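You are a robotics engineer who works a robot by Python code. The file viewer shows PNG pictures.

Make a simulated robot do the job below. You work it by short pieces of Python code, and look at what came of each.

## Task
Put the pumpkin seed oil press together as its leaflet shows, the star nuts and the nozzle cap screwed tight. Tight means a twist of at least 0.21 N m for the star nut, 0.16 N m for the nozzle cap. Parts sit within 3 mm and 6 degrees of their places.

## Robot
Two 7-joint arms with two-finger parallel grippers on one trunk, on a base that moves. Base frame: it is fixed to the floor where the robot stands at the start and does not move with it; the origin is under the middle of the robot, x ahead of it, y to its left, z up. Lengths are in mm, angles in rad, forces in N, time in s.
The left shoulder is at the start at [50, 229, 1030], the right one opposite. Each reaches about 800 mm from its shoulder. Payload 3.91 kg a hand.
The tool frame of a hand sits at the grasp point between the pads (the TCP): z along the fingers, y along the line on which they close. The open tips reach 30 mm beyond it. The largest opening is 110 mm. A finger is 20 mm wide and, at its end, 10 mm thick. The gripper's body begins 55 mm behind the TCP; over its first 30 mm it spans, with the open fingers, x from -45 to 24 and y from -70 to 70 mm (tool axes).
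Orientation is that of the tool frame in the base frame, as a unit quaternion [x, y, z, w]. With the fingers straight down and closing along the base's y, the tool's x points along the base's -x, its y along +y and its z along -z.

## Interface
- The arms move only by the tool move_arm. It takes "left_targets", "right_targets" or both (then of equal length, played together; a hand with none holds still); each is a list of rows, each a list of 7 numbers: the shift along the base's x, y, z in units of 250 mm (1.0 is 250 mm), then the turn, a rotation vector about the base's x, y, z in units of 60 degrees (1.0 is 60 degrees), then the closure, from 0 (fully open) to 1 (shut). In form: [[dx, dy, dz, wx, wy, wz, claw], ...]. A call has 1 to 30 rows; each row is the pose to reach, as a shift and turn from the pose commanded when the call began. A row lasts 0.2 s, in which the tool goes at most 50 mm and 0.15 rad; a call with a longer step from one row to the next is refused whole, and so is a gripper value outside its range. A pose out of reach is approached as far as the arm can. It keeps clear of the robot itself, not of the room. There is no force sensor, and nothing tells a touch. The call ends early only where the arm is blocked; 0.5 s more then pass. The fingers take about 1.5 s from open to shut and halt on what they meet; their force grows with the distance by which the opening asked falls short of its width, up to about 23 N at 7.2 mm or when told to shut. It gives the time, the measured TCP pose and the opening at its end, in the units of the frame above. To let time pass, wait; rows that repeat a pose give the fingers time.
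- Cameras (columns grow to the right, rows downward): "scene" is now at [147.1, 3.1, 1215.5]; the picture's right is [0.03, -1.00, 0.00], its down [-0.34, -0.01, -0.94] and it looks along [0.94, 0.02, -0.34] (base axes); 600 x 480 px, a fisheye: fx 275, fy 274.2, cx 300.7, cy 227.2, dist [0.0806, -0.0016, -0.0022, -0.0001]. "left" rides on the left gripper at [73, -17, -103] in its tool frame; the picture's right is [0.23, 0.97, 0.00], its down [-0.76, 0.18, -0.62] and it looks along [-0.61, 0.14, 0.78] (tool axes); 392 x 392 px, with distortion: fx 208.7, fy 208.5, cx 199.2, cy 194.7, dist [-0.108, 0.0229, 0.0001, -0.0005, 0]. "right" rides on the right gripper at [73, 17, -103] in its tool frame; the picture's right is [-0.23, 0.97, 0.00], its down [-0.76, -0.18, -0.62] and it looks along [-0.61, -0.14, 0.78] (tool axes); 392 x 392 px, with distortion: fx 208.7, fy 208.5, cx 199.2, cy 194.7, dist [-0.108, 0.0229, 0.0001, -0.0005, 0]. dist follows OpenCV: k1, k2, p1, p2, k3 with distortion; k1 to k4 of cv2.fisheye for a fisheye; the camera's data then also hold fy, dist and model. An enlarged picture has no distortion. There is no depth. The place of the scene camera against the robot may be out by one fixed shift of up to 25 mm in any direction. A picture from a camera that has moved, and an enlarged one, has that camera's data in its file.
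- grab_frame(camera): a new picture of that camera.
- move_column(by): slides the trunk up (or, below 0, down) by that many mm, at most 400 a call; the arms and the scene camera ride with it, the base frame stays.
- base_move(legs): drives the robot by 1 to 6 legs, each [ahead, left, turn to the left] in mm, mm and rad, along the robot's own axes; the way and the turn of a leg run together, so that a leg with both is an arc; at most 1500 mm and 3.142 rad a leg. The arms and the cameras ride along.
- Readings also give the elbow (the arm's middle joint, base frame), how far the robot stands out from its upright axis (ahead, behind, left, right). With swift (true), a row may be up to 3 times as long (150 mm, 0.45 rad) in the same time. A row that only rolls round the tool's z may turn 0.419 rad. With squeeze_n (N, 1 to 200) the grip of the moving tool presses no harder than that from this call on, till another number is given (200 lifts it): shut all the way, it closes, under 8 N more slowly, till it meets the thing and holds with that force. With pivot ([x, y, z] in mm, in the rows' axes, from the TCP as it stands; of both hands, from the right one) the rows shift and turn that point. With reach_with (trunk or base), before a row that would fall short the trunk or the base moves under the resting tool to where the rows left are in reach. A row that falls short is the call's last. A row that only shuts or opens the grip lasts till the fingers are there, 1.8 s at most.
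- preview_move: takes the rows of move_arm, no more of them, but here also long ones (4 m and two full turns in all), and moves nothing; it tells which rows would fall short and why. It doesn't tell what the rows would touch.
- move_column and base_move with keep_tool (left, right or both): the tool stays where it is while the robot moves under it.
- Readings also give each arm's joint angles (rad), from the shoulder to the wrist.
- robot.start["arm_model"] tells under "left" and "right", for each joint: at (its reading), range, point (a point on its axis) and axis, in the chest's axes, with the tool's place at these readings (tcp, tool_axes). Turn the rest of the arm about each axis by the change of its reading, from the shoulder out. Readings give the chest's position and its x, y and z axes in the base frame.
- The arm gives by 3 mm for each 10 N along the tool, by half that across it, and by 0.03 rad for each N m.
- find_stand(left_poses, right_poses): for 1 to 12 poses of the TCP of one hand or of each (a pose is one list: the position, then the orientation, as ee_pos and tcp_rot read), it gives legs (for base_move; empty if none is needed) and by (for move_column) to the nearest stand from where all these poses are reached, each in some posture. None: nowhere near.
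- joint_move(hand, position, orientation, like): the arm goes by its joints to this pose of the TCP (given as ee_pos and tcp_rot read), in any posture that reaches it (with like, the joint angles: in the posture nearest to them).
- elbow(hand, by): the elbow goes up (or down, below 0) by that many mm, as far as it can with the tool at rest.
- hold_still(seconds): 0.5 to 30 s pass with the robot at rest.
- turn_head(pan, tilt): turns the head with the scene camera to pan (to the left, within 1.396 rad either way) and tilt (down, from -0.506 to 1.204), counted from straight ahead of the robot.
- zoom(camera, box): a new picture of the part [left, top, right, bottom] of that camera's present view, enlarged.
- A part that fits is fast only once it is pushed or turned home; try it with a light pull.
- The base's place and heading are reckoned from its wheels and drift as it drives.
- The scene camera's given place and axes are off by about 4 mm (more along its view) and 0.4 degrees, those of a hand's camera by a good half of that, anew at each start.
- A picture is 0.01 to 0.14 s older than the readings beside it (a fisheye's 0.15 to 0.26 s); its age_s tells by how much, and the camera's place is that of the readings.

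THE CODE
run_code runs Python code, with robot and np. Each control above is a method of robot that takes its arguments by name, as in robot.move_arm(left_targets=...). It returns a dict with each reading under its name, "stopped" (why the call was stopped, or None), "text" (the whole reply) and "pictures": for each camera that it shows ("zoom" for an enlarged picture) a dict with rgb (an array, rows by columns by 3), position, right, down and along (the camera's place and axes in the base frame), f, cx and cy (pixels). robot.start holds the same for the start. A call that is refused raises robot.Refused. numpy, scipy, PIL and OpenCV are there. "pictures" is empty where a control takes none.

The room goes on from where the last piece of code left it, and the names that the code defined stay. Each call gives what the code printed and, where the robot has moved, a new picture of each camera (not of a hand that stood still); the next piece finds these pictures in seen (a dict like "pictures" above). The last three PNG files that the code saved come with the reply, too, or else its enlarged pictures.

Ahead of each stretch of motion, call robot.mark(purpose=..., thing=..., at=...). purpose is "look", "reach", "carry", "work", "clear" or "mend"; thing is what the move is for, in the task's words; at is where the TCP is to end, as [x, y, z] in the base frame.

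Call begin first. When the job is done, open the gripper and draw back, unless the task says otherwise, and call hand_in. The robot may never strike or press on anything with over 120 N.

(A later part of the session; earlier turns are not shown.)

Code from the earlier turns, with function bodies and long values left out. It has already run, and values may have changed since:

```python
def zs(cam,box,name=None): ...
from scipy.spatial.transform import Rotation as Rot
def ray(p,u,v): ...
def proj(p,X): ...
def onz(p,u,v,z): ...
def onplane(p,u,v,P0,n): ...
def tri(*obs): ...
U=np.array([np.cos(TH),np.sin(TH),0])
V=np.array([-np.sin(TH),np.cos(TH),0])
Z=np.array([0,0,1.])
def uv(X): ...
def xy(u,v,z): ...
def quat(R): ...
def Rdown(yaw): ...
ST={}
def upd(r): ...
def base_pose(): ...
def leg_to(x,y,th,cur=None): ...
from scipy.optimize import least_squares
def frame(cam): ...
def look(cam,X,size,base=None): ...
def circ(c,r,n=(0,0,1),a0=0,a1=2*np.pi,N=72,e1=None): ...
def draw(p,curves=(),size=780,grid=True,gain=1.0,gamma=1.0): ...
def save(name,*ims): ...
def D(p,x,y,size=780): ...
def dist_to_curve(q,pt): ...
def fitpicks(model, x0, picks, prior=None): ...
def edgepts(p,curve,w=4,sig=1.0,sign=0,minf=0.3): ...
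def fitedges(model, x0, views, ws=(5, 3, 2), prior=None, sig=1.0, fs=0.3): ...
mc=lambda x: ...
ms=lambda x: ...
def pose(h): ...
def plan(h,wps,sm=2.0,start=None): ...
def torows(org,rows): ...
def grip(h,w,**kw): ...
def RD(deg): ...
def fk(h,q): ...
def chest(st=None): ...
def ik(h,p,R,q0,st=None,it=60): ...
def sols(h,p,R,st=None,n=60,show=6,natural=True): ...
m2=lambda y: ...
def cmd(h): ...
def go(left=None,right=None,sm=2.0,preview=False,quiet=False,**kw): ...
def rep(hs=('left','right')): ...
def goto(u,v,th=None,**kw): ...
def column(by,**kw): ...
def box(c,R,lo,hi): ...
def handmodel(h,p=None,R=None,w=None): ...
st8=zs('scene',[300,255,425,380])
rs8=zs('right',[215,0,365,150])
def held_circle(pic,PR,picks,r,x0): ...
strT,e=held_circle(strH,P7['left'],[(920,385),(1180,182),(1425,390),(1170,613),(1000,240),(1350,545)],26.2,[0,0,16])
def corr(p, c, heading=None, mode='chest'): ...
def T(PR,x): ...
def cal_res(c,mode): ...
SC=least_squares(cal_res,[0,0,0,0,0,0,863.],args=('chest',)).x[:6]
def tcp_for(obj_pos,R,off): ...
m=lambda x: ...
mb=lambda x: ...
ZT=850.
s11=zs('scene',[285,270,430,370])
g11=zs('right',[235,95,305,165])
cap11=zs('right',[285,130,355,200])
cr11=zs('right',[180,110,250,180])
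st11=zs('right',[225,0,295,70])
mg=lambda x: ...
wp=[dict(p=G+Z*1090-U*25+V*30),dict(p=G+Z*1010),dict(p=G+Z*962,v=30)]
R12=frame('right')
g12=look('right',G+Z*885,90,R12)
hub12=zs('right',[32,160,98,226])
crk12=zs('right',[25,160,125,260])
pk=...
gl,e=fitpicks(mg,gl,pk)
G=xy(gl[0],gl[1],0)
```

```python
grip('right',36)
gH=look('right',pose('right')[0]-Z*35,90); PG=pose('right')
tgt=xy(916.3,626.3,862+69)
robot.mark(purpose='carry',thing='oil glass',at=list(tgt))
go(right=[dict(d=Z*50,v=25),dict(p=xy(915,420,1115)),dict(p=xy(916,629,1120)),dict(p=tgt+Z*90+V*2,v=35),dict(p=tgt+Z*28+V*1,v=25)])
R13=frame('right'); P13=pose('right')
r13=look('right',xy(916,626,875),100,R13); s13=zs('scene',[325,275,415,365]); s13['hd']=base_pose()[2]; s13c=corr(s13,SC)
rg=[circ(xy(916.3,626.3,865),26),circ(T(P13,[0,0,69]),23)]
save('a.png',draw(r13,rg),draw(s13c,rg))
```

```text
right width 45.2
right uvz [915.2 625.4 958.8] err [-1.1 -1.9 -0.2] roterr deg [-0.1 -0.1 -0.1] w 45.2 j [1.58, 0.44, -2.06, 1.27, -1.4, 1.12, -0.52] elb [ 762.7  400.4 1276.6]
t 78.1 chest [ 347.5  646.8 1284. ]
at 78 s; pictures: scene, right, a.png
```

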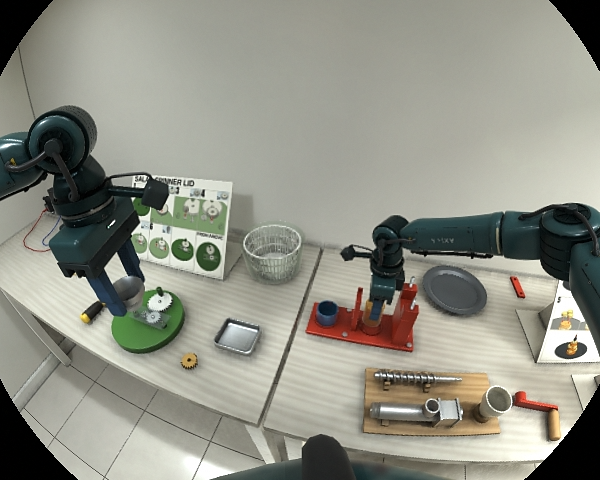

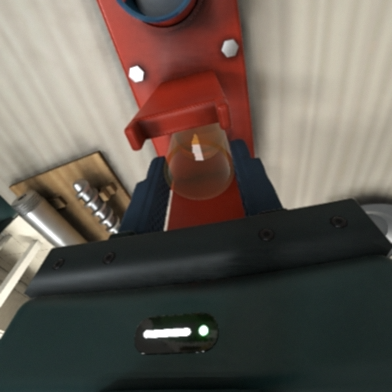

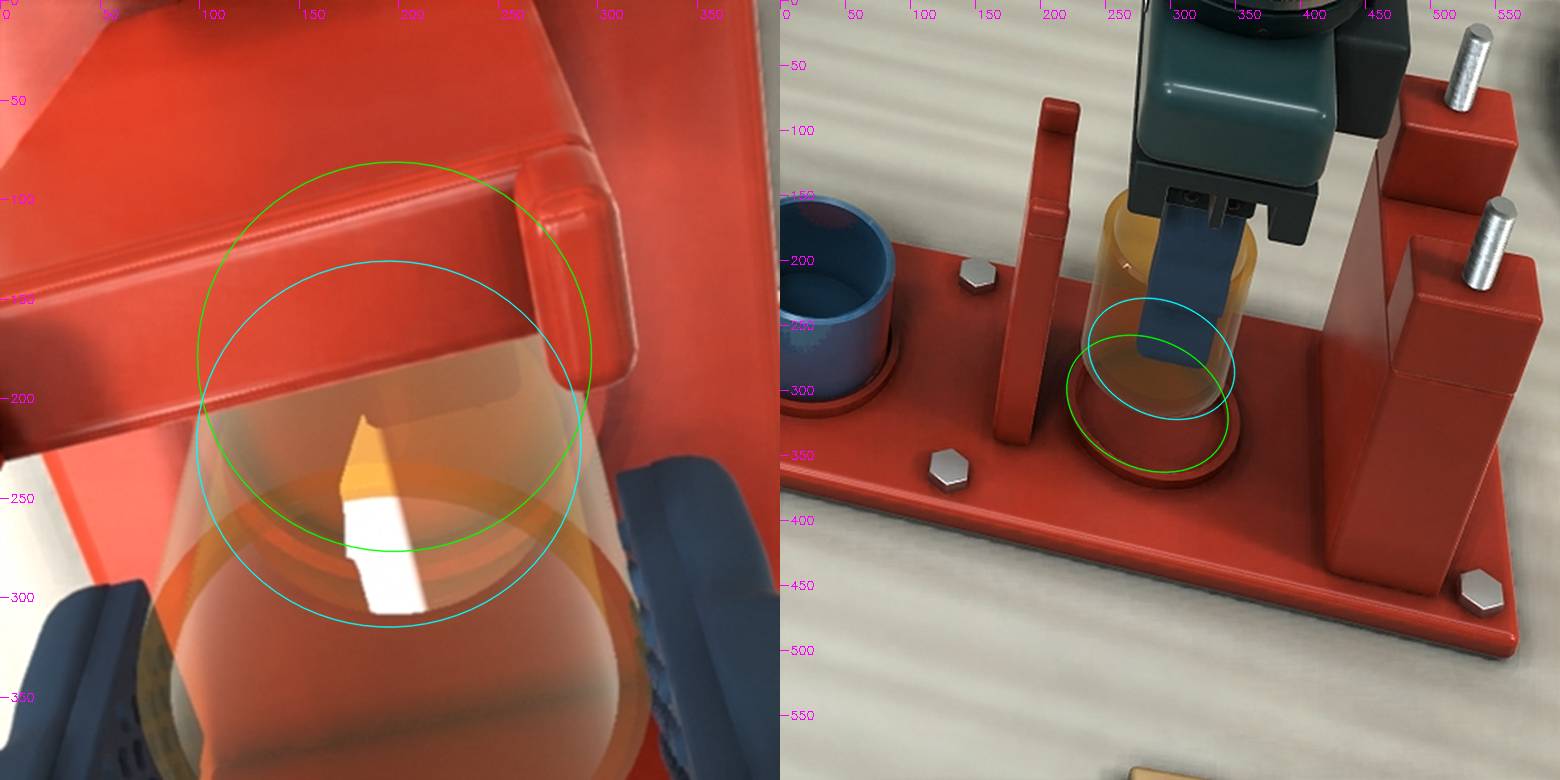

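```python
bo13=zs('right',[120,20,250,150])
def blob(p,X,rad_px,thr=None):
    c=proj(p,X); g=p['rgb'].astype(float); H,W=g.shape[:2]; yy,xx=np.mgrid[:H,:W]
    m=((xx-c[0])**2+(yy-c[1])**2<rad_px**2)&(g[...,2]>0.75*g[...,0])&(g[...,2]>110)
    return xx[m].mean(),yy[m].mean()
for nm,X in(('bFL',xy(874.5,687.6,866)),('bBL',xy(955.3,688,866))):
    c1=blob(bo13,X,45); c2=blob(s13c,X,28); print(nm,'hand',uv(onz(bo13,*c1,866)),'scene',uv(onz(s13c,*c2,866)),'tri',uv(tri((bo13,*c1),(s13c,*c2))[0]))
m=lambda x:[circ(xy(x[0],x[1],865),x[2])]
rs,e=fitpicks(m,[916,624,28],[(0,*D(s13c,*q)) for q in[(1072,405),(1095,455),(1165,483),(1222,466),(1241,428)]]); print('ring2 scene',rs,e)
m=lambda x:[circ(xy(x[0],x[1],P13[0][2]-69),23)]
gs,e=fitpicks(m,[916,624],[(0,*D(s13c,*q)) for q in[(1082,345),(1100,388),(1165,419),(1212,407),(1232,372)]]); print('glass foot scene',gs,e)
m=lambda x:[circ(T(P13,x),23,P13[1][:,2])]
gt,e=fitpicks(m,[0,0,13],[(0,*D(r13,*q)) for q in[(136,680),(390,462),(648,690),(210,535),(570,535)]]); print('glass rim in tool',gt,e,uv(T(P13,gt)))
```

```text
bFL hand [871.2 686.  866. ] scene [873.4 685.8 866. ] tri [871.9 686.  868.2]
bBL hand [955.7 686.1 866. ] scene [960.5 687.4 866. ] tri [954.9 686.9 872.7]
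ring2 scene [913.8 623.6  27.3] 0.6171645623613363
glass foot scene [914.6 626.7] 0.5103998676188516
glass rim in tool [ 0.6  0.6 12.6] 0.29968119783736086 [915.9 626.  946.2]
at 78 s; pictures: 130_zoom.png
```

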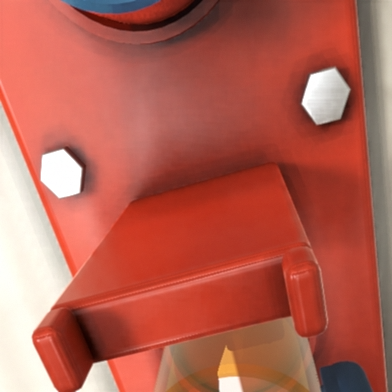

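```python
goal=P13[0]+xy(-1.7,-3.0,0)
go(right=[dict(d=xy(-1.7,-3.0,-8),v=10),dict(d=Z*-11,v=10)],sm=1.0)
err=goal-pose('right')[0]; err[2]=0; print('left to do',uv(err))
go(right=[dict(d=err*0.7+Z*-10,v=7)],sm=1.0)
s14=zs('scene',[325,275,415,365])
```

```text
right uvz [913.1 623.3 939.8] err [-1.5 -1.  -0.2] roterr deg [-0.1 -0.1 -0.1] w 45.2 j [1.55, 0.43, -2.07, 1.25, -1.42, 1.09, -0.52] elb [ 763.3  403.8 1267.4]
t 79.0 chest [ 347.5  646.8 1284. ]
left to do [ 0.4 -0.9  0. ]
right uvz [914.  623.3 930.7] err [-0.8 -0.4  0.7] roterr deg [-0.1 -0.1 -0.1] w 45.2 j [1.53, 0.43, -2.07, 1.23, -1.43, 1.07, -0.53] elb [ 763.9  404.9 1261.4]
t 80.0 chest [ 347.2  646.9 1284.1]
at 80 s; pictures: scene, right, 133_zoom.png
```

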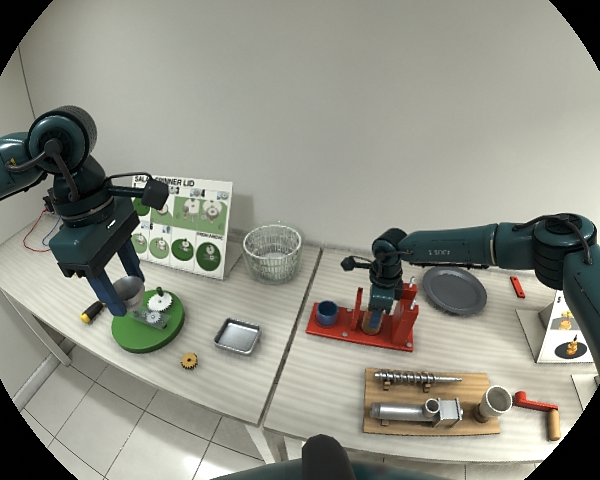

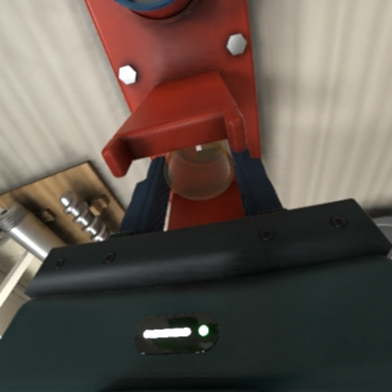

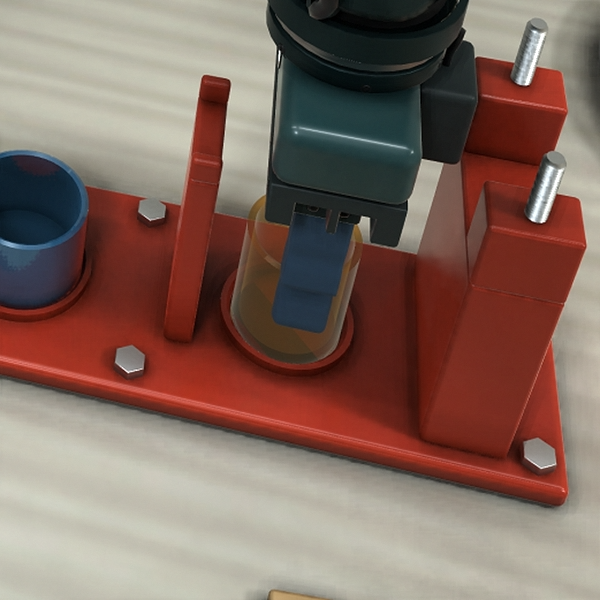

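```python
robot.mark(purpose='clear',thing='oil glass',at=list(xy(800,450,1170)))
go(right=[dict(w=62,t=2)],sm=0.5,quiet=True)
go(right=[dict(d=Z*60+V*2,v=30),dict(p=xy(910,627,1100)),dict(p=xy(790,450,1170))])
robot.mark(purpose='carry',thing='strainer',at=list(xy(914,623,955)))
r=goto(392,530,0); rep()
S15=dict(seen)
```

```text
right uvz [ 787.7  448.9 1168.4] err [-2.3 -1.1 -1.6] roterr deg [-0.1 -0.2 -0.1] w 62.3 j [2.19, 1.21, -2.02, 2.09, -1.33, 1.58, -0.48] elb [ 632.4  194.5 1349.2]
t 84.0 chest [ 347.8  645.9 1285.7]
base [389.4 529. ] -0.05729577951308237
left uvz [ 739.8  774.1 1209.6] err [0. 0. 0.] roterr deg [0. 0. 0.] w 49.8 j [2.08, 1.09, -1.74, 2.16, -1.22, 1.68, -0.5] elb [ 579.8 1024.  1359.3]
right uvz [ 764.9  225.7 1170.2] err [0. 0. 0.] roterr deg [0. 0. 0.] w 62.3 j [2.19, 1.21, -2.02, 2.08, -1.33, 1.58, -0.48] elb [ 550.9   15.8 1350.7]
t 85.9 chest [ 389.3  529.8 1285.1]
at 86 s; pictures: scene, right, left
```

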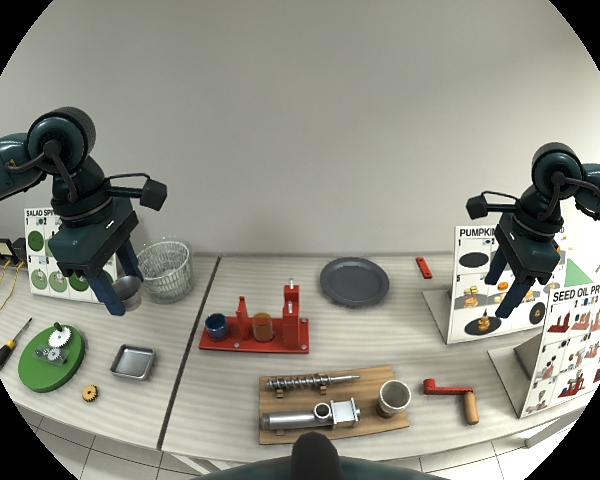

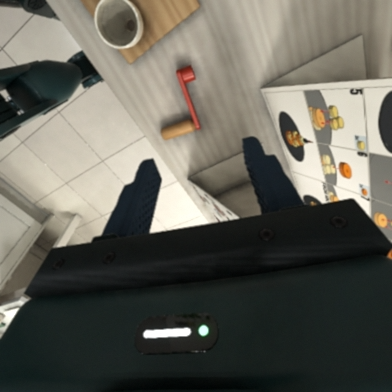

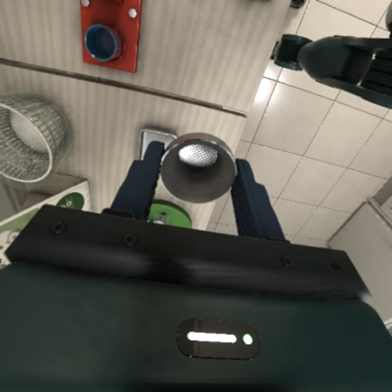

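```python
def zsc(box):
    p=zs('scene',box); p['hd']=base_pose()[2]; return p
s15=zsc([195,262,315,382]); t15=zsc([255,350,370,465]); h15=zsc([340,350,440,450]); l15=zs('left',[70,0,160,90])
save('a.png',draw(s15),draw(l15)); save('b.png',draw(t15),draw(h15))
```

```text
at 86 s; pictures: a.png, b.png
```

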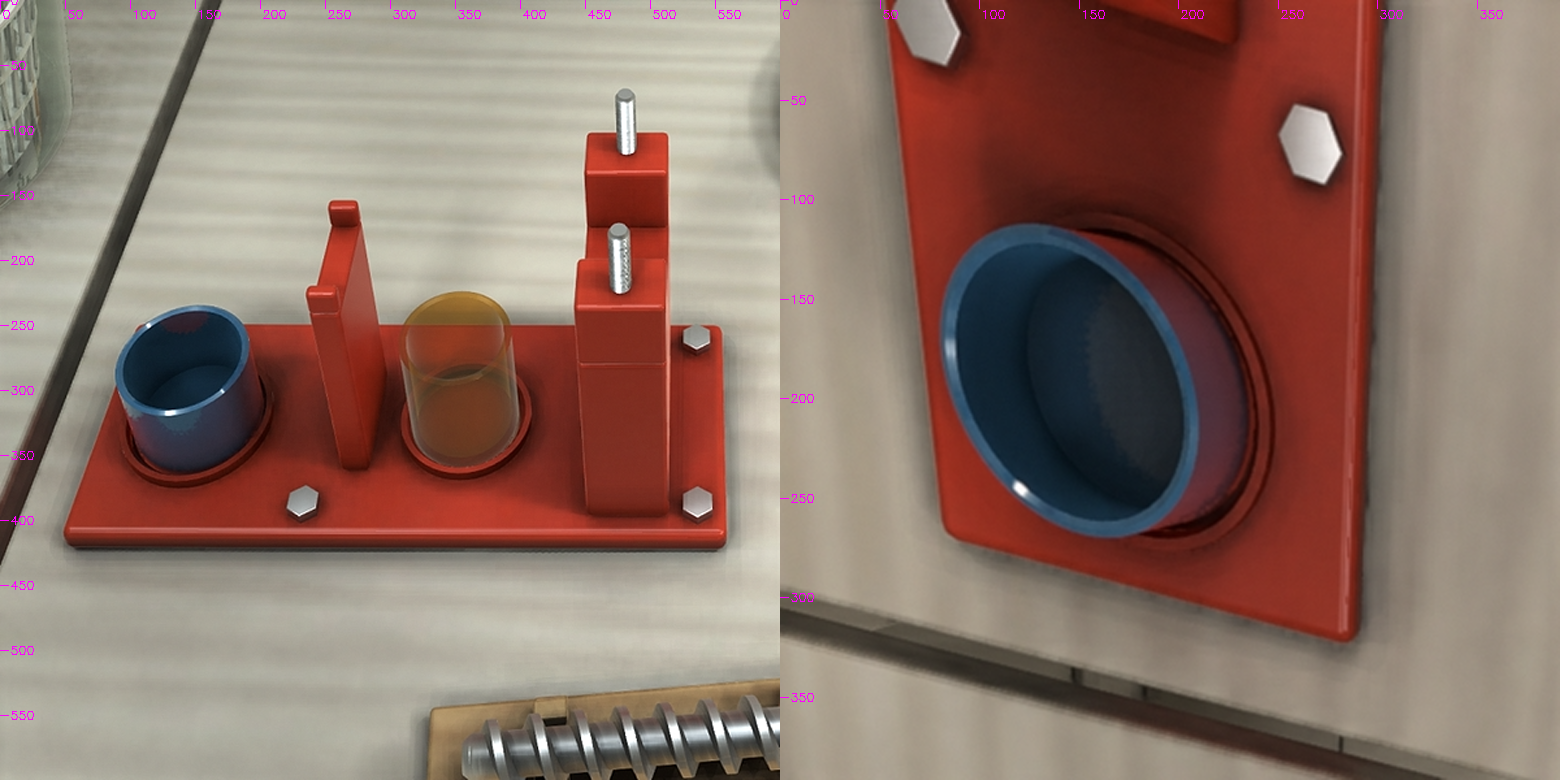

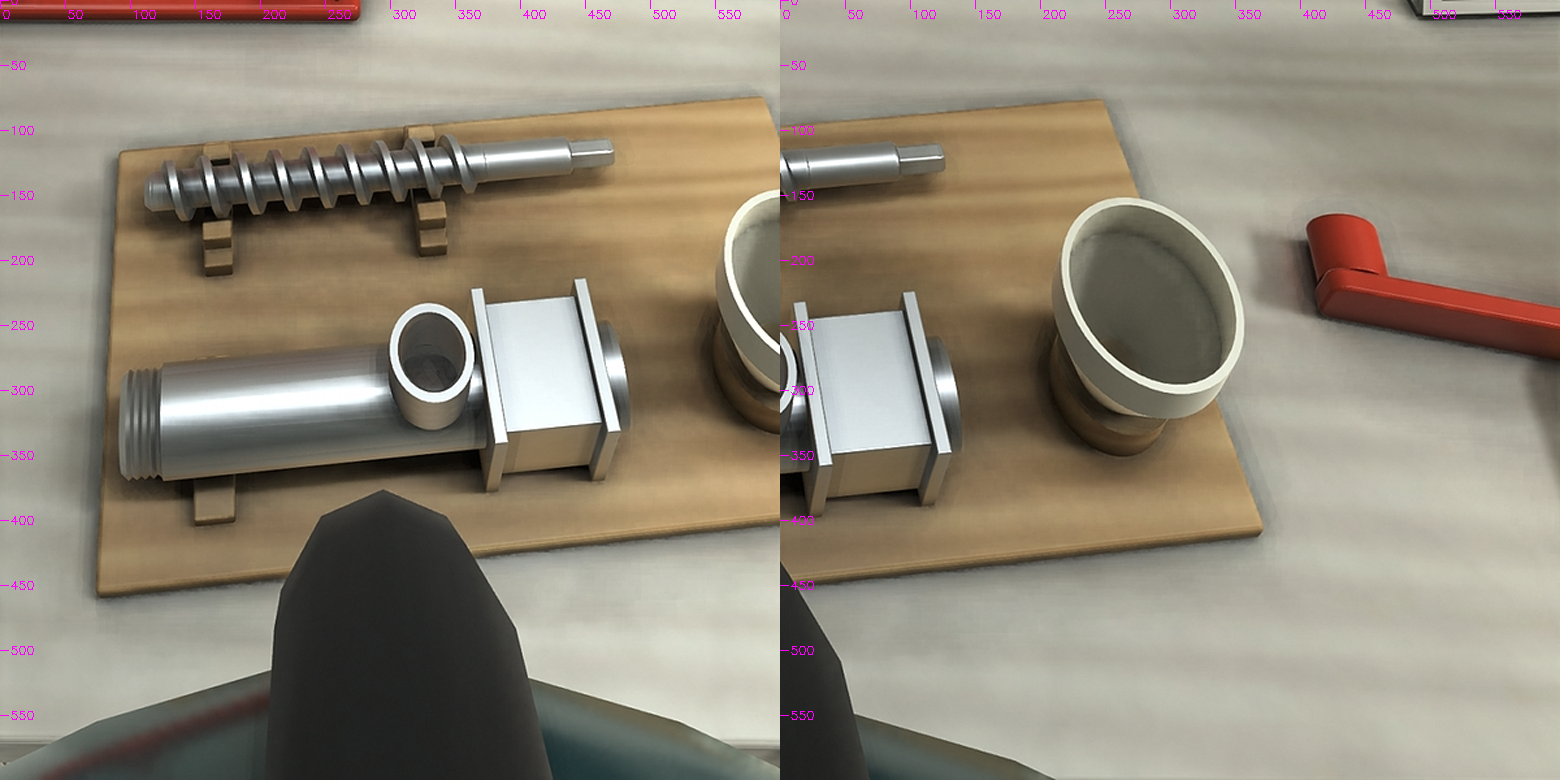

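```python
PN=['ab','bL','bR','zb','as','zs','b2','ae','be','ze']
P0=dict(ab=41,bL=132,bR=-29,zb=867,zs=1020,b2=70,ae=21,be=118,ze=970); P0['as']=34.5
def ppts(M):
    return dict(bFL=(-M['ab'],M['bL'],M['zb']),bBL=(M['ab'],M['bL'],M['zb']),bFR=(-M['ab'],M['bR'],M['zb']),bBR=(M['ab'],M['bR'],M['zb']),s1=(-M['as'],0,M['zs']),s2=(M['as'],0,M['zs']),ring2=(0,M['b2'],M['zb']-1),ear1=(-M['ae'],M['be'],M['ze']),ear2=(M['ae'],M['be'],M['ze']))
def pw(PP,q):
    q=np.array(q,float); c,s_=np.cos(np.radians(PP[2])),np.sin(np.radians(PP[2]))
    return np.multiply.outer(PP[0]+c*q[...,0]-s_*q[...,1],U)+np.multiply.outer(PP[1]+s_*q[...,0]+c*q[...,1],V)+np.multiply.outer(q[...,2],Z)
def hcorr(p,c):
    q=dict(p); A=np.stack([p['right'],p['down'],p['along']],1); q['position']=np.array(p['position'])+A@c[:3]
    q['right'],q['down'],q['along']=(A@Rot.from_rotvec(np.radians(c[3:6])).as_matrix()).T; return q
OBS=[]
def add(pic,cam,stand,raw=False,**k): OBS.append((pic,cam,stand,{n:(v if raw else D(pic,*v)[1:]) for n,v in k.items()}))
add(st8,'scene',0,bFL=(256,445),bBL=(276,304),bFR=(637,531),ring2=(402,404),ear2=(336,186),ear1=(329,259))
add(s11,'scene',0,bFL=(1078,433),bBL=(1096,307),bFR=(1422,512),s1=(1434,266),s2=(1420,153),ring2=(1210,397),ear2=(1150,199),ear1=(1144,265))
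add(s13,'scene',0,bFL=(949,467),bBL=(978,273),bFR=(1482,590),s1=(1502,206),s2=(1479,32))
add(rs8,'right',0,bFL=(998,173),bBL=(1219,181),bFR=(922,629),s1=(1046,701),s2=(1256,703),ring2=(1066,379),ear2=(1295,245),ear1=(1142,241))
add(st11,'right',0,bFR=(984,651),s1=(1103,564),s2=(1377,485),ring2=(1088,213))
add(bo13,'right',0,raw=True,bFL=(62,173),bBL=(326,96),ear1=(48,358),ear2=(305,296))
add(s15,'scene',1,bFL=(303,501),bFR=(698,501),bBR=(697,337),s1=(619,230),s2=(625,94),ear1=(322,289),ear2=(343,204))
add(l15,'left',1,bFL=(1310,144),bBL=(930,27))
def ba_res(x,ns):
    M=dict(zip(PN,x[:10])); C=dict(scene=x[10:16],right=x[16:22],left=x[22:28]); PP=x[28:28+3*ns].reshape(ns,3); E=x[28+3*ns:].reshape(-1,6); pts=ppts(M); o=[]
    for (pic,cam,st,ob),e in zip(OBS,E):
        q=hcorr(corr(pic,C[cam]) if cam=='scene' else hcorr(pic,C[cam]),e)
        for n,px in ob.items():
            X=pw(PP[st],pts[n]); o.extend((proj(q,X)-px)*np.linalg.norm(X-q['position'])/q['f']/(0.9 if n.startswith('ear') else 0.4))
        o.extend(e[:3]/0.6); o.extend(e[3:]/0.1)
    cr=cal_res(np.r_[C['scene'],863],'chest'); o.extend(cr[:19]/1.0); o.extend(C['scene'][3:]/0.5)
    for k in('right','left'): o.extend(C[k][:3]/1.2); o.extend(C[k][3:]/0.22)
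    o.append((M['zb']-867)/2)
    return np.array(o)
x0=np.r_[[P0[k] for k in PN],SC,np.zeros(12),[914,555,0,914,555,0],np.zeros(6*len(OBS))]
sol=least_squares(ba_res,x0,args=(2,)); xb=sol.x
M=dict(zip(PN,xb[:10])); print({k:round(v,1) for k,v in M.items()}); print('scene',np.round(xb[10:16],2).tolist(),'R',np.round(xb[16:22],2).tolist(),'L',np.round(xb[22:28],2).tolist()); print(np.round(xb[28:34],2).tolist(),np.sqrt(np.mean(sol.fun**2)),np.abs(sol.fun).max())
```

```text
{'ab': np.float64(40.0), 'bL': np.float64(131.8), 'bR': np.float64(-29.3), 'zb': np.float64(866.5), 'as': np.float64(34.0), 'zs': np.float64(1021.2), 'b2': np.float64(70.2), 'ae': np.float64(21.5), 'be': np.float64(114.1), 'ze': np.float64(973.0)}
scene [-14.52, 5.48, -2.55, -0.02, -0.42, -0.37] R [1.34, -0.63, -0.05, -0.34, 0.22, -0.14] L [0.38, 1.17, 0.44, -0.29, 0.08, -0.08]
[918.03, 553.21, 0.49, 917.67, 559.56, 0.54] 0.8195894728995459 3.260473317990125
at 86 s; pictures: none, as the robot has not moved
```

```python
CAL=dict(scene=xb[10:16],right=xb[16:22],left=xb[22:28]); PPc=xb[31:34].copy()
def C(p,cam): 
    q=corr(p,CAL['scene']) if cam=='scene' else hcorr(p,CAL[cam])
    return q
R_=RD(90); gc=pw(PPc,(-1,70.2,930))
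tgt=tcp_for(gc,R_,strT); print(uv(tgt))
robot.mark(purpose='carry',thing='strainer',at=list(tgt))
go(left=[dict(p=tgt+Z*150+V*15,R=R_),dict(p=tgt+Z*80,v=35),dict(p=tgt+Z*30,v=25)])
L16=frame('left'); P16=pose('left')
l16=look('left',gc,90,L16); s16=zsc([220,275,310,365])
rg=[circ(pw(PPc,(0,70.2,918)),23),circ(T(P16,strT),26.2),circ(T(P16,strT+[0,0,27]),16)]
save('a.png',draw(C(l16,'left'),rg),draw(C(s16,'scene'),rg))
```

```text
[916.4 627.9 948.1]
left uvz [917.3 625.4 977.7] err [ 1.  -2.5 -0.4] roterr deg [ 0.1  0.1 -0.1] w 49.8 j [1.54, 0.34, -1.92, 1.3, -1.5, 1.23, -0.62] elb [ 738.3  842.4 1267.5]
t 89.2 chest [ 389.   527.8 1283.1]
at 89 s; pictures: scene, left, a.png
```

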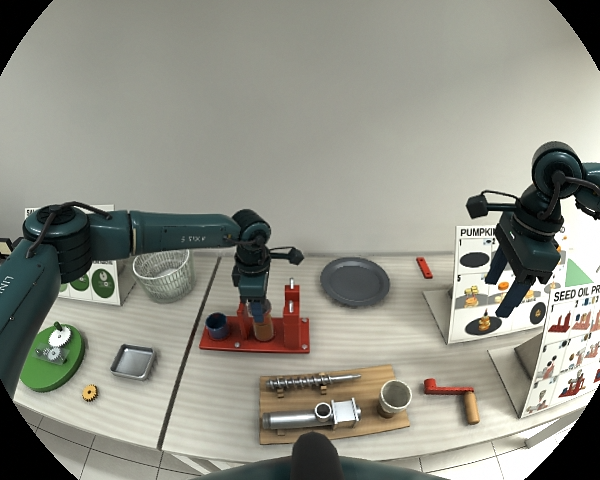

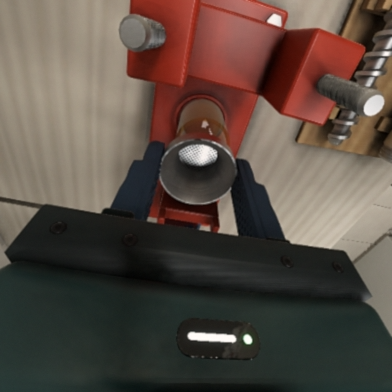

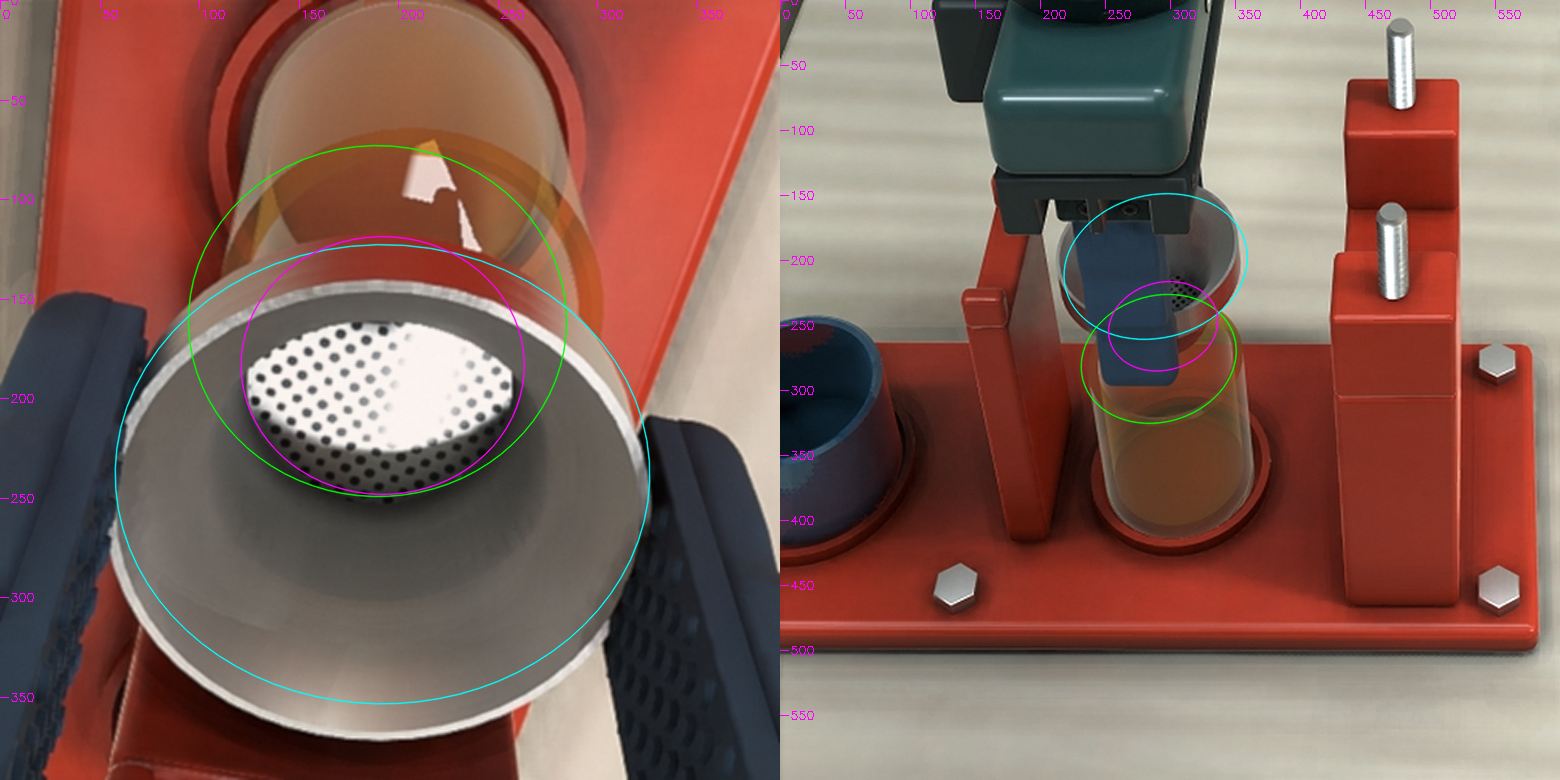

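```python
def frame(cam):
    r=robot.grab_frame(camera=cam); 
    for k,v in r.items():
        if k not in('pictures','text','stopped'): ST[k]=v
    p=r['pictures'][cam]; p['hd']=base_pose()[2]; return p
rr=robot.grab_frame(camera='left'); print(list(rr.keys())); print(uv(P16[0]))
_=frame('left'); print(uv(pose('left')[0]), uv(_['position']), uv(l16['position']), uv(T(pose('left'),[73,-17,-103])))
lc,sc=C(l16,'left'),C(s16,'scene')
m=lambda x:[circ(xy(*x[:3]),23),circ(xy(x[0],x[1],x[2]-54),23),circ(xy(*x[3:6]),26.2)]
pk=[(0,*D(lc,*q)) for q in[(228,270),(300,168),(420,128),(545,180),(603,300)]]+[(0,*D(sc,*q)) for q in[(1240,335)]]+[(1,*D(sc,*q)) for q in[(1104,490),(1130,528),(1170,537),(1225,520),(1254,470)]]
pk+=[(2,*D(lc,*q)) for q in[(110,510),(380,279),(651,510),(380,741),(190,345),(575,350)]]+[(2,*D(sc,*q)) for q in[(1057,258),(1241,245),(1205,189),(1070,295),(1200,305)]]
x,e=fitpicks(m,[913,627,918,917,628,960],pk); print(x,e)
save('a.png',draw(lc,m(x)),draw(sc,m(x)))
```

```text
['stopped', 'text', 'taken', 'pictures']
[917.3 625.4 977.7]
[917.3 625.4 977.7] [ 934.9  551.7 1081.2] [ 934.9  551.7 1081.2] [ 934.4  552.2 1080.6]
[913.6 626.7 921.  917.1 628.4 965.3] 0.39808434820652283
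at 89 s; pictures: a.png
```

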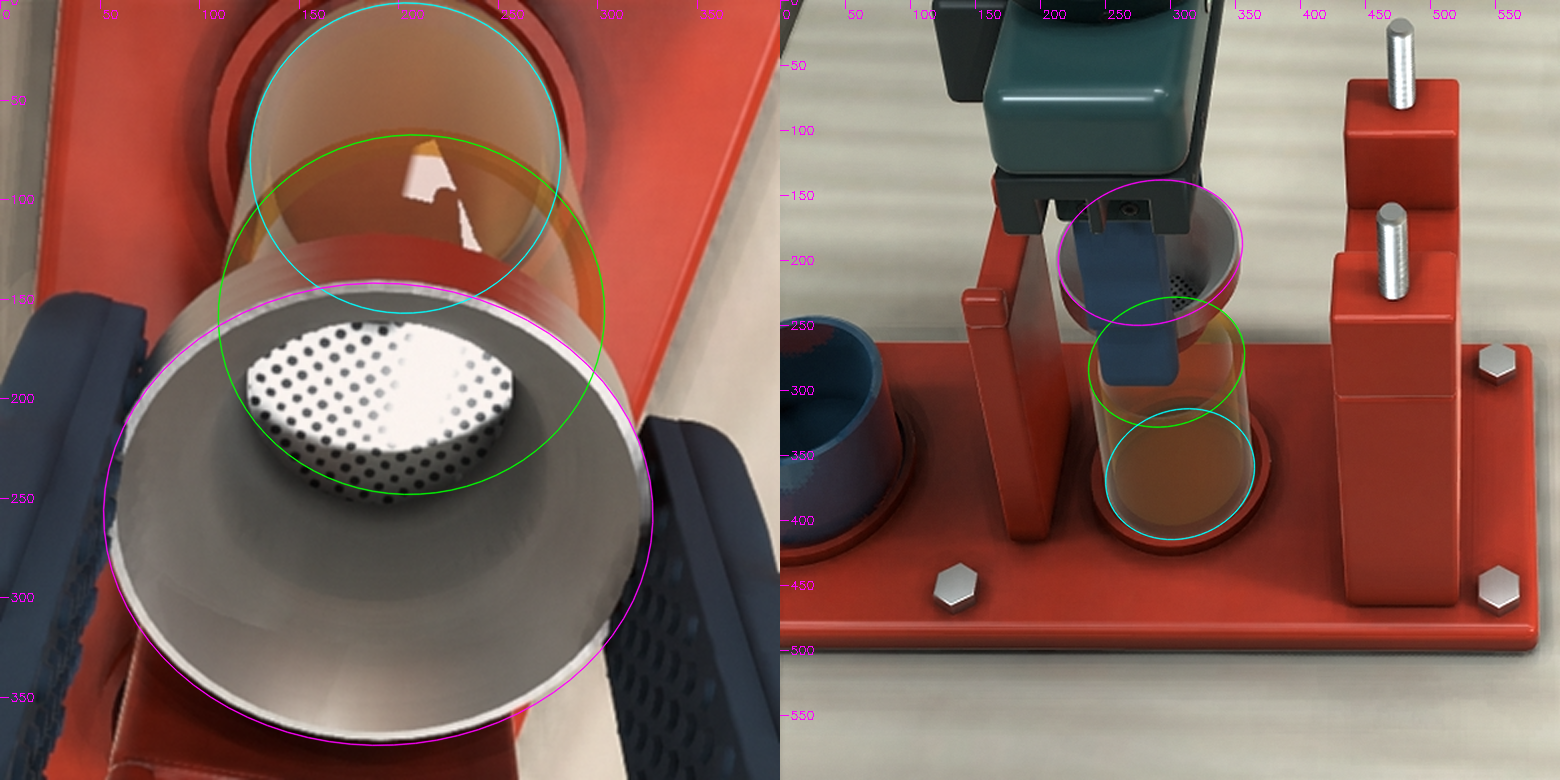

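```python
goal=P16[0]+xy(-3.3,-1.7,0)
go(left=[dict(d=xy(-3.3,-1.2,-6),v=8),dict(d=Z*-14,v=9)],sm=1.0)
err=goal-pose('left')[0]; err[2]=0; print('left to do',uv(err))
go(left=[dict(d=err*0.7+Z*-11,v=6)],sm=1.0)
s17=zsc([220,275,310,365]); l17=look('left',gc,90)
save('a.png',draw(l17),draw(s17))
```

```text
left uvz [913.4 624.  957.3] err [ 0.3 -2.7 -0.8] roterr deg [ 0.1  0.1 -0.1] w 49.8 j [1.51, 0.34, -1.93, 1.29, -1.52, 1.19, -0.62] elb [ 737.1  844.2 1257.4]
t 90.4 chest [ 389.   527.8 1283.1]
left to do [ 0.7 -0.3  0. ]
left uvz [913.1 624.6 945.6] err [-0.5 -1.9 -1.5] roterr deg [ 0.   0.  -0.1] w 49.8 j [1.49, 0.33, -1.93, 1.28, -1.53, 1.18, -0.62] elb [ 736.3  839.9 1247.2]
t 91.5 chest [ 389.   527.8 1283.1]
at 91 s; pictures: scene, left, a.png
```

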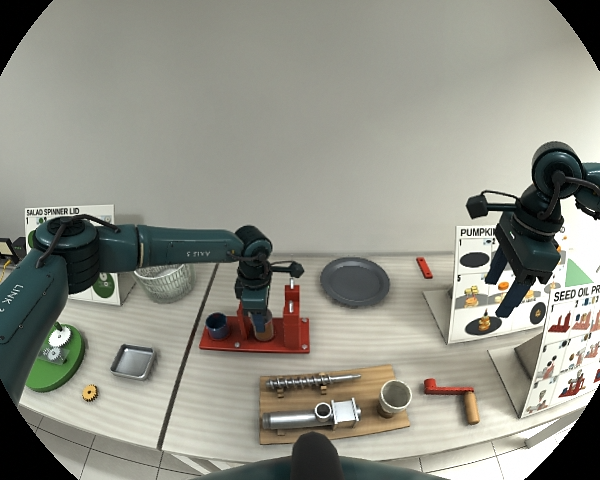

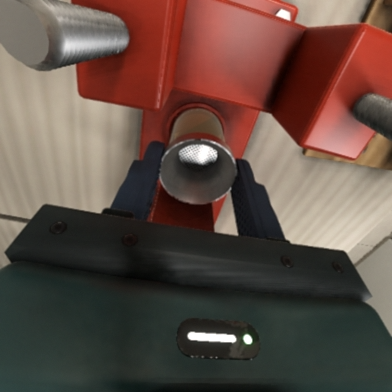

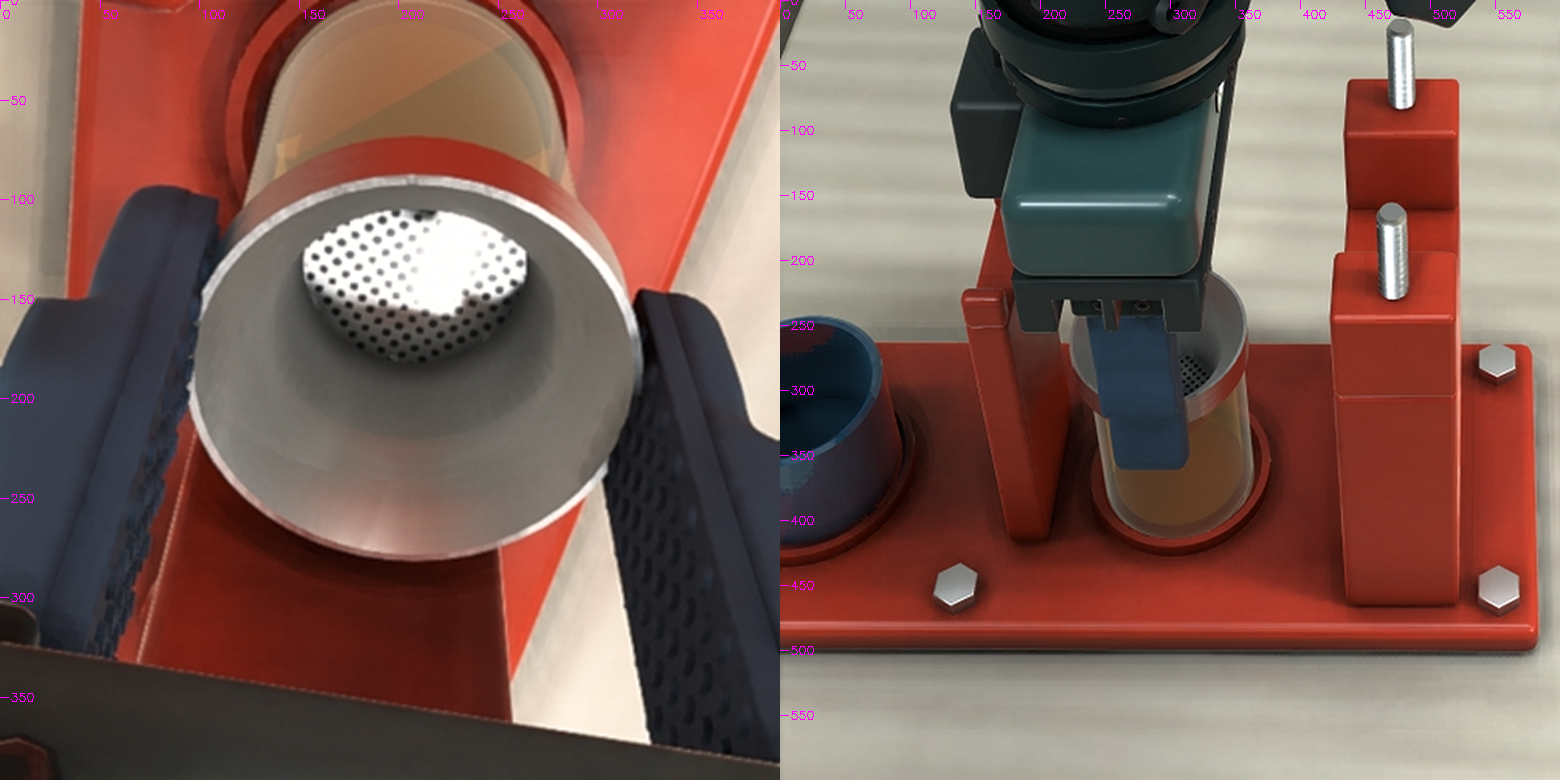

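```python
tc=C(t15,'scene')
print('throat',uv(onz(*D(tc,431,353),915)),'flange tops',[uv(onz(*D(tc,*q),903)) for q in[(472,290),(494,445),(586,279),(621,431)]],'flange feet',[uv(onz(*D(tc,*q),855)) for q in[(486,492),(604,479)]],'nozzle',uv(onz(*D(tc,122,425),879)))
TB=onz(*D(tc,431,353),915); assert abs(uv(TB)[0]-680)<30 and abs(uv(TB)[1]-505)<30
robot.mark(purpose='clear',thing='strainer',at=list(pose('left')[0]+Z*130))
go(left=[dict(d=Z*-2,t=1),dict(w=66,t=2)],sm=0.5)
robot.mark(purpose='reach',thing='barrel',at=[TB[0],TB[1],900])
go(left=[dict(d=Z*50,v=25),dict(p=xy(905,622,1085)),dict(p=np.r_[TB[:2],1070],R=RD(94),w=56),dict(p=np.r_[TB[:2],985],v=35)])
L18=frame('left'); P18=pose('left'); b18=look('left',np.r_[TB[:2],890]-V*15,130,L18); b18w=look('left',np.r_[TB[:2],890]+V*20,220,L18); s18=zsc([210,265,310,365])
save('a.png',draw(b18),draw(b18w)); save('b.png',draw(s18))
```

```text
throat [703.4 497.  915. ] flange tops [array([728.3, 479.2, 903. ]), array([680.7, 475.8, 903. ]), array([732.6, 435. , 903. ]), array([685.3, 430.6, 903. ])] flange feet [array([681.4, 474.9, 855. ]), array([685.8, 430.4, 855. ])] nozzle [692.4 609.8 879. ]
left uvz [913.9 625.4 943.7] err [ 0.4 -1.1 -1.4] roterr deg [0. 0. 0.] w 65.5 j [1.48, 0.32, -1.93, 1.27, -1.53, 1.17, -0.62] elb [ 739.6  839.  1250.5]
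t 92.6 chest [ 389.   527.8 1283.1]
left uvz [703.3 496.7 985.1] err [-0.1 -0.3  0.1] roterr deg [-0.2 -0.2 -0.1] w 56.3 j [1.61, 0.1, -1.96, 1.9, -1.67, 1.19, 0.31] elb [ 750.8  772.6 1286.8]
t 96.0 chest [ 389.5  527.4 1282.6]
at 96 s; pictures: scene, left, a.png, b.png
```

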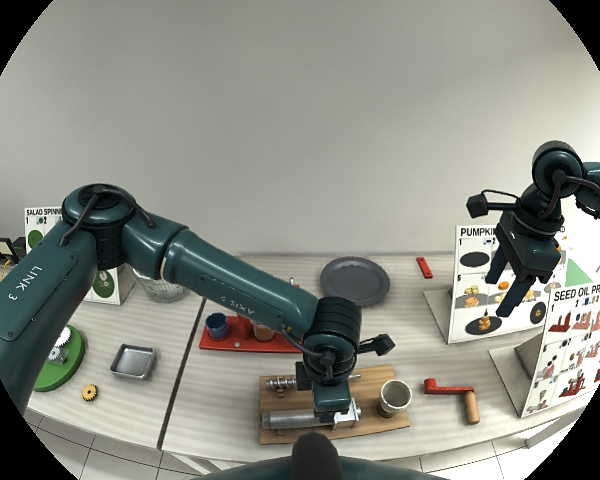

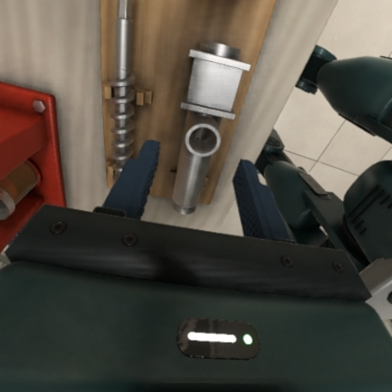

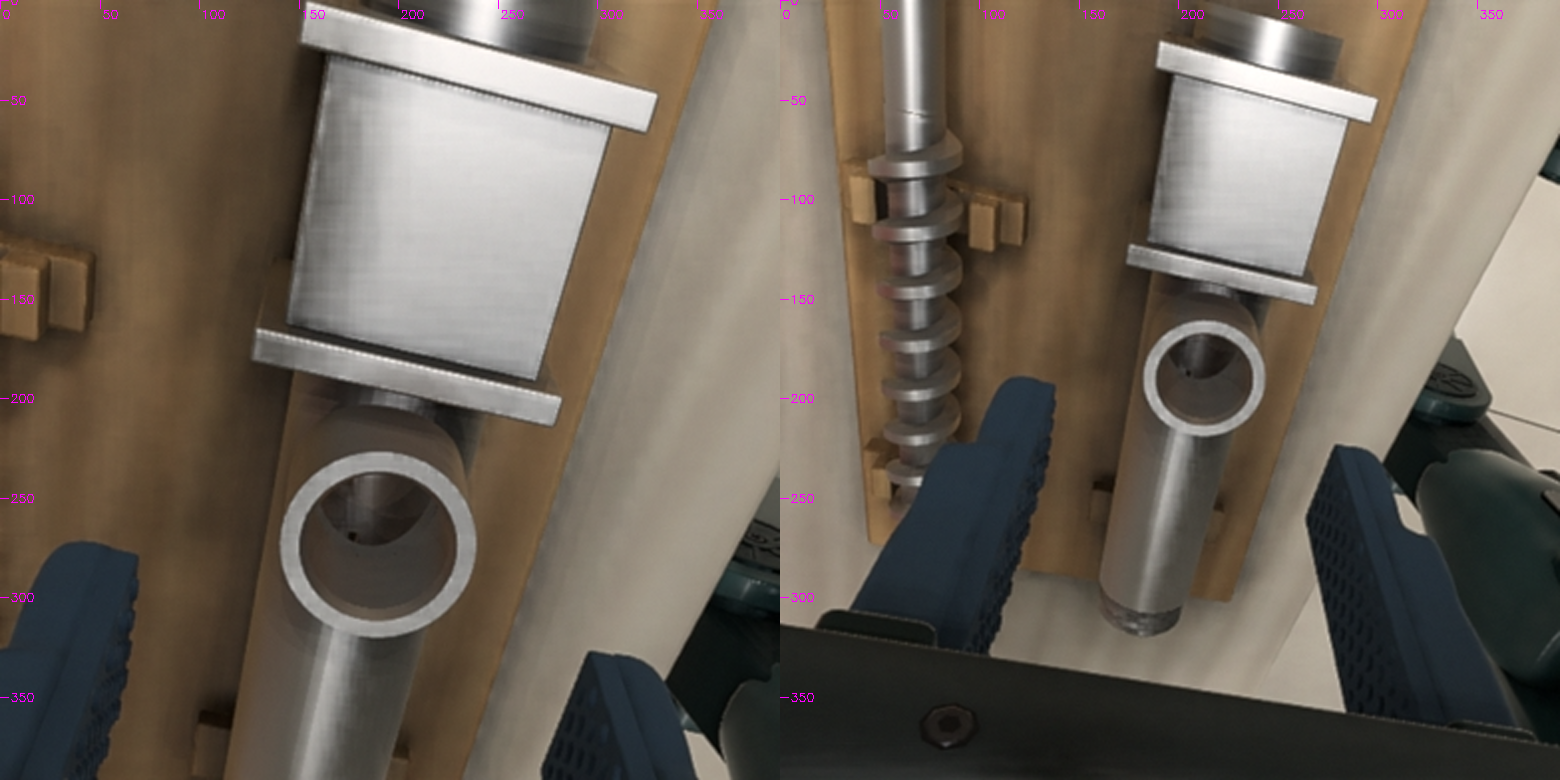

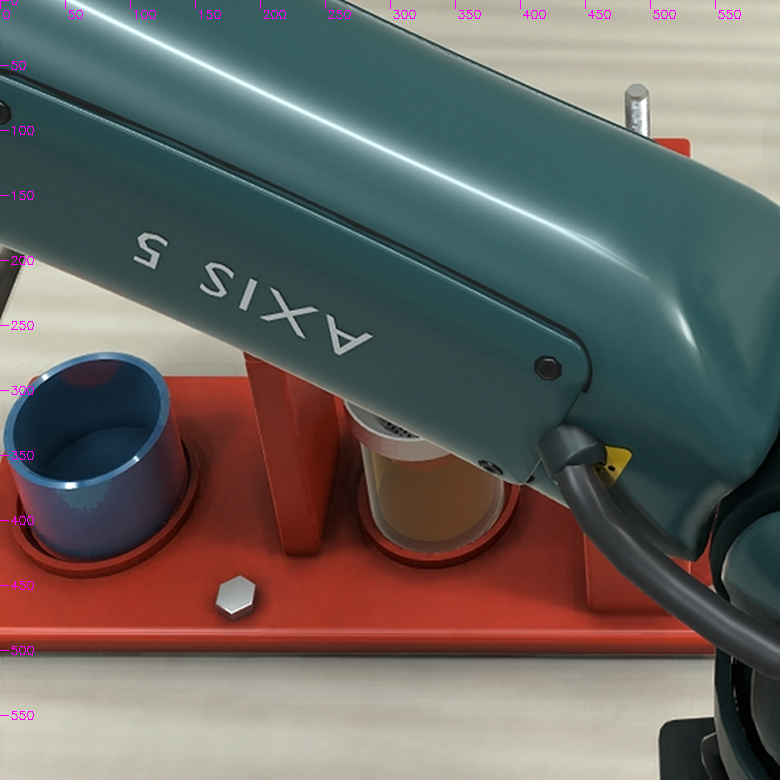

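```python
bc=C(b18,'left')
def bmodel(x):
    u0,v0,z0,yaw,f,fo,fi,k,tb,th,tr=x[:11]; PP=(u0,v0,yaw); W=lambda a,b,z:pw(PP,(a,b,z0+z))[None]
    L=[W(sa*f,b,f) for b in(-fo,-fi,fi,fo) for sa in(1,-1)]  # 0..7
    L+=[W(k,fi,k),W(-k,fi,k),W(-k,-fi,k),W(-f,fo,-f),W(-f,-fo,-f),circ(W(0,tb,th)[0],tr)]
    return L
pk=[(i,*D(bc,*q)) for i,q in[(1,(657,94)),(2,(301,43)),(3,(646,132)),(4,(257,329)),(5,(560,397)),(6,(252,359)),(7,(555,425)),(8,(289,322)),(9,(539,380)),(13,(280,543)),(13,(378,451)),(13,(476,547)),(13,(378,638))]]
pk+=[(i,*D(tc,*q)) for i,q in[(0,(586,279)),(1,(621,431)),(2,(575,280)),(3,(608,432)),(4,(482,289)),(5,(507,443)),(6,(472,290)),(7,(494,445)),(10,(598,424)),(11,(486,492)),(12,(604,479)),(13,(389,355)),(13,(428,303)),(13,(475,350)),(13,(433,403))]]
B,e=fitpicks(bmodel,[706,455,879,5,24,22,18,20,42,36,13],pk); print(np.round(B,2).tolist(),e)
pk1=[q for q in pk if q[1] is bc]
B1,e=fitpicks(bmodel,B,pk1,prior=lambda x:np.r_[(x[4]-B[4])*20,(x[7]-B[7])*2,(x[9]-B[9])*5]); print('hand only',np.round(B1,2).tolist(),e)
BP=(B[0],B[1],B[3])
def toB(X,PP):
    d=uv(X)-[PP[0],PP[1],0]; c,s_=np.cos(np.radians(PP[2])),np.sin(np.radians(PP[2])); return np.array([c*d[0]+s_*d[1],-s_*d[0]+c*d[1],d[2]])
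print('nozzle end',toB(onz(*D(tc,122,425),B[2]+15),BP),'thread start',toB(onz(*D(tc,161,420),B[2]+15),BP),'tube sides',toB(onz(*D(tc,200,359),B[2]+6),BP),toB(onz(*D(tc,200,478),B[2]-6),BP))
bw=C(b18w,'left'); print('boss end',toB(onz(*D(bw,1268,20),B[2]+16),BP),toB(onz(*D(bw,1340,40),B[2]+2),BP))
sc15=C(s15,'scene')
print('cheek',[toB(onz(*D(sc15,*q),995),PPc) for q in[(577,306),(665,306),(579,260),(667,260),(585,170),(667,170),(587,133),(668,133)]])
print('seam',toB(onplane(*D(sc15,622,363),pw(PPc,(-47,0,0)),U),PPc),'foot',toB(onz(*D(sc15,626,515),862),PPc),'stud base',toB(onplane(*D(sc15,621,288),pw(PPc,(-34,0,0)),U),PPc),'slot floor',toB(onplane(*D(sc15,626,227),pw(PPc,(21,0,0)),U),PPc))
```

```text
[705.24, 454.99, 882.87, 5.2, 23.48, 22.15, 17.37, 19.1, 41.59, 37.42, 15.22] 1.1205887888249837
hand only [704.42, 453.73, 883.51, 5.07, 23.48, 21.95, 17.46, 19.26, 41.53, 37.42, 15.01] 0.29365069744433336
nozzle end [ -4.9 153.4 897.9] thread start [ -4.6 139.6 897.9] tube sides [ 16.1 126.2 888.9] [-15.9 126.8 876.9]
boss end [  1.2 -31.  898.9] [-17.  -30.9 884.9]
cheek [array([-47.2,  15.8, 995. ]), array([-47. , -15.6, 995. ]), array([-26.6,  16.3, 995. ]), array([-26.4, -16.1, 995. ]), array([ 17.8,  16.5, 995. ]), array([ 17.9, -15.8, 995. ]), array([ 37.8,  16.7, 995. ]), array([ 37.9, -16. , 995. ])]
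seam [-47.    0.3 962.8] foot [-44.3   0.6 862. ] stud base [-34.    0.7 988.6] slot floor [ 21.    1.  958.7]
at 96 s; pictures: none, as the robot has not moved
```

```python
Gb=pw((B1[0],B1[1],5.1),(0,42,900)); print(uv(Gb))
robot.mark(purpose='reach',thing='barrel',at=list(Gb))
go(left=[dict(p=Gb+Z*55,R=RD(95.1),v=25),dict(p=Gb,v=18)],sm=1.0)
```

```text
[700.7 495.6 900. ]
left uvz [700.1 494.9 900.7] err [-0.6 -0.6  0.7] roterr deg [-0.2 -0.2 -0.5] w 56.3 j [1.45, 0.04, -2.1, 1.77, -1.82, 1.08, 0.34] elb [ 744.1  752.7 1233.7]
t 97.6 chest [ 388.8  528.2 1283.2]
at 98 s; pictures: scene, left
```

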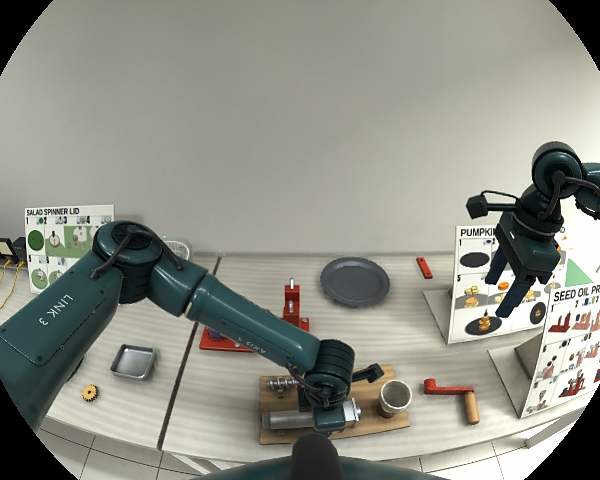

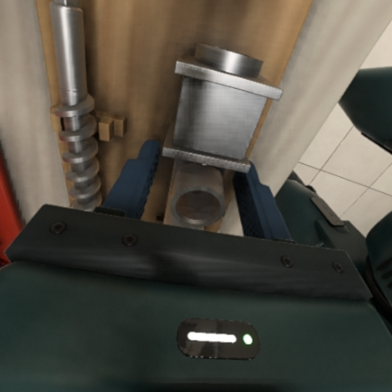

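```python
grip('left',0)
b19=zs('left',[140,30,300,190]); P19=pose('left')
tgtB=pw(PPc,(-1,42,979+18))
robot.mark(purpose='carry',thing='barrel',at=list(tgtB))
go(left=[dict(d=Z*45,v=18)],sm=1.5)
b20=zs('left',[140,30,300,190]); P20=pose('left')
save('a.png',draw(b19),draw(b20))
```

```text
left width 33.6
left uvz [700.6 495.1 944.8] err [-0.1 -0.5 -0.2] roterr deg [-0.2 -0.1 -0.5] w 33.5 j [1.53, 0.07, -2.03, 1.85, -1.75, 1.14, 0.34] elb [ 749.   764.3 1263.7]
t 99.6 chest [ 389.7  529.2 1284.3]
at 100 s; pictures: scene, left, a.png
```

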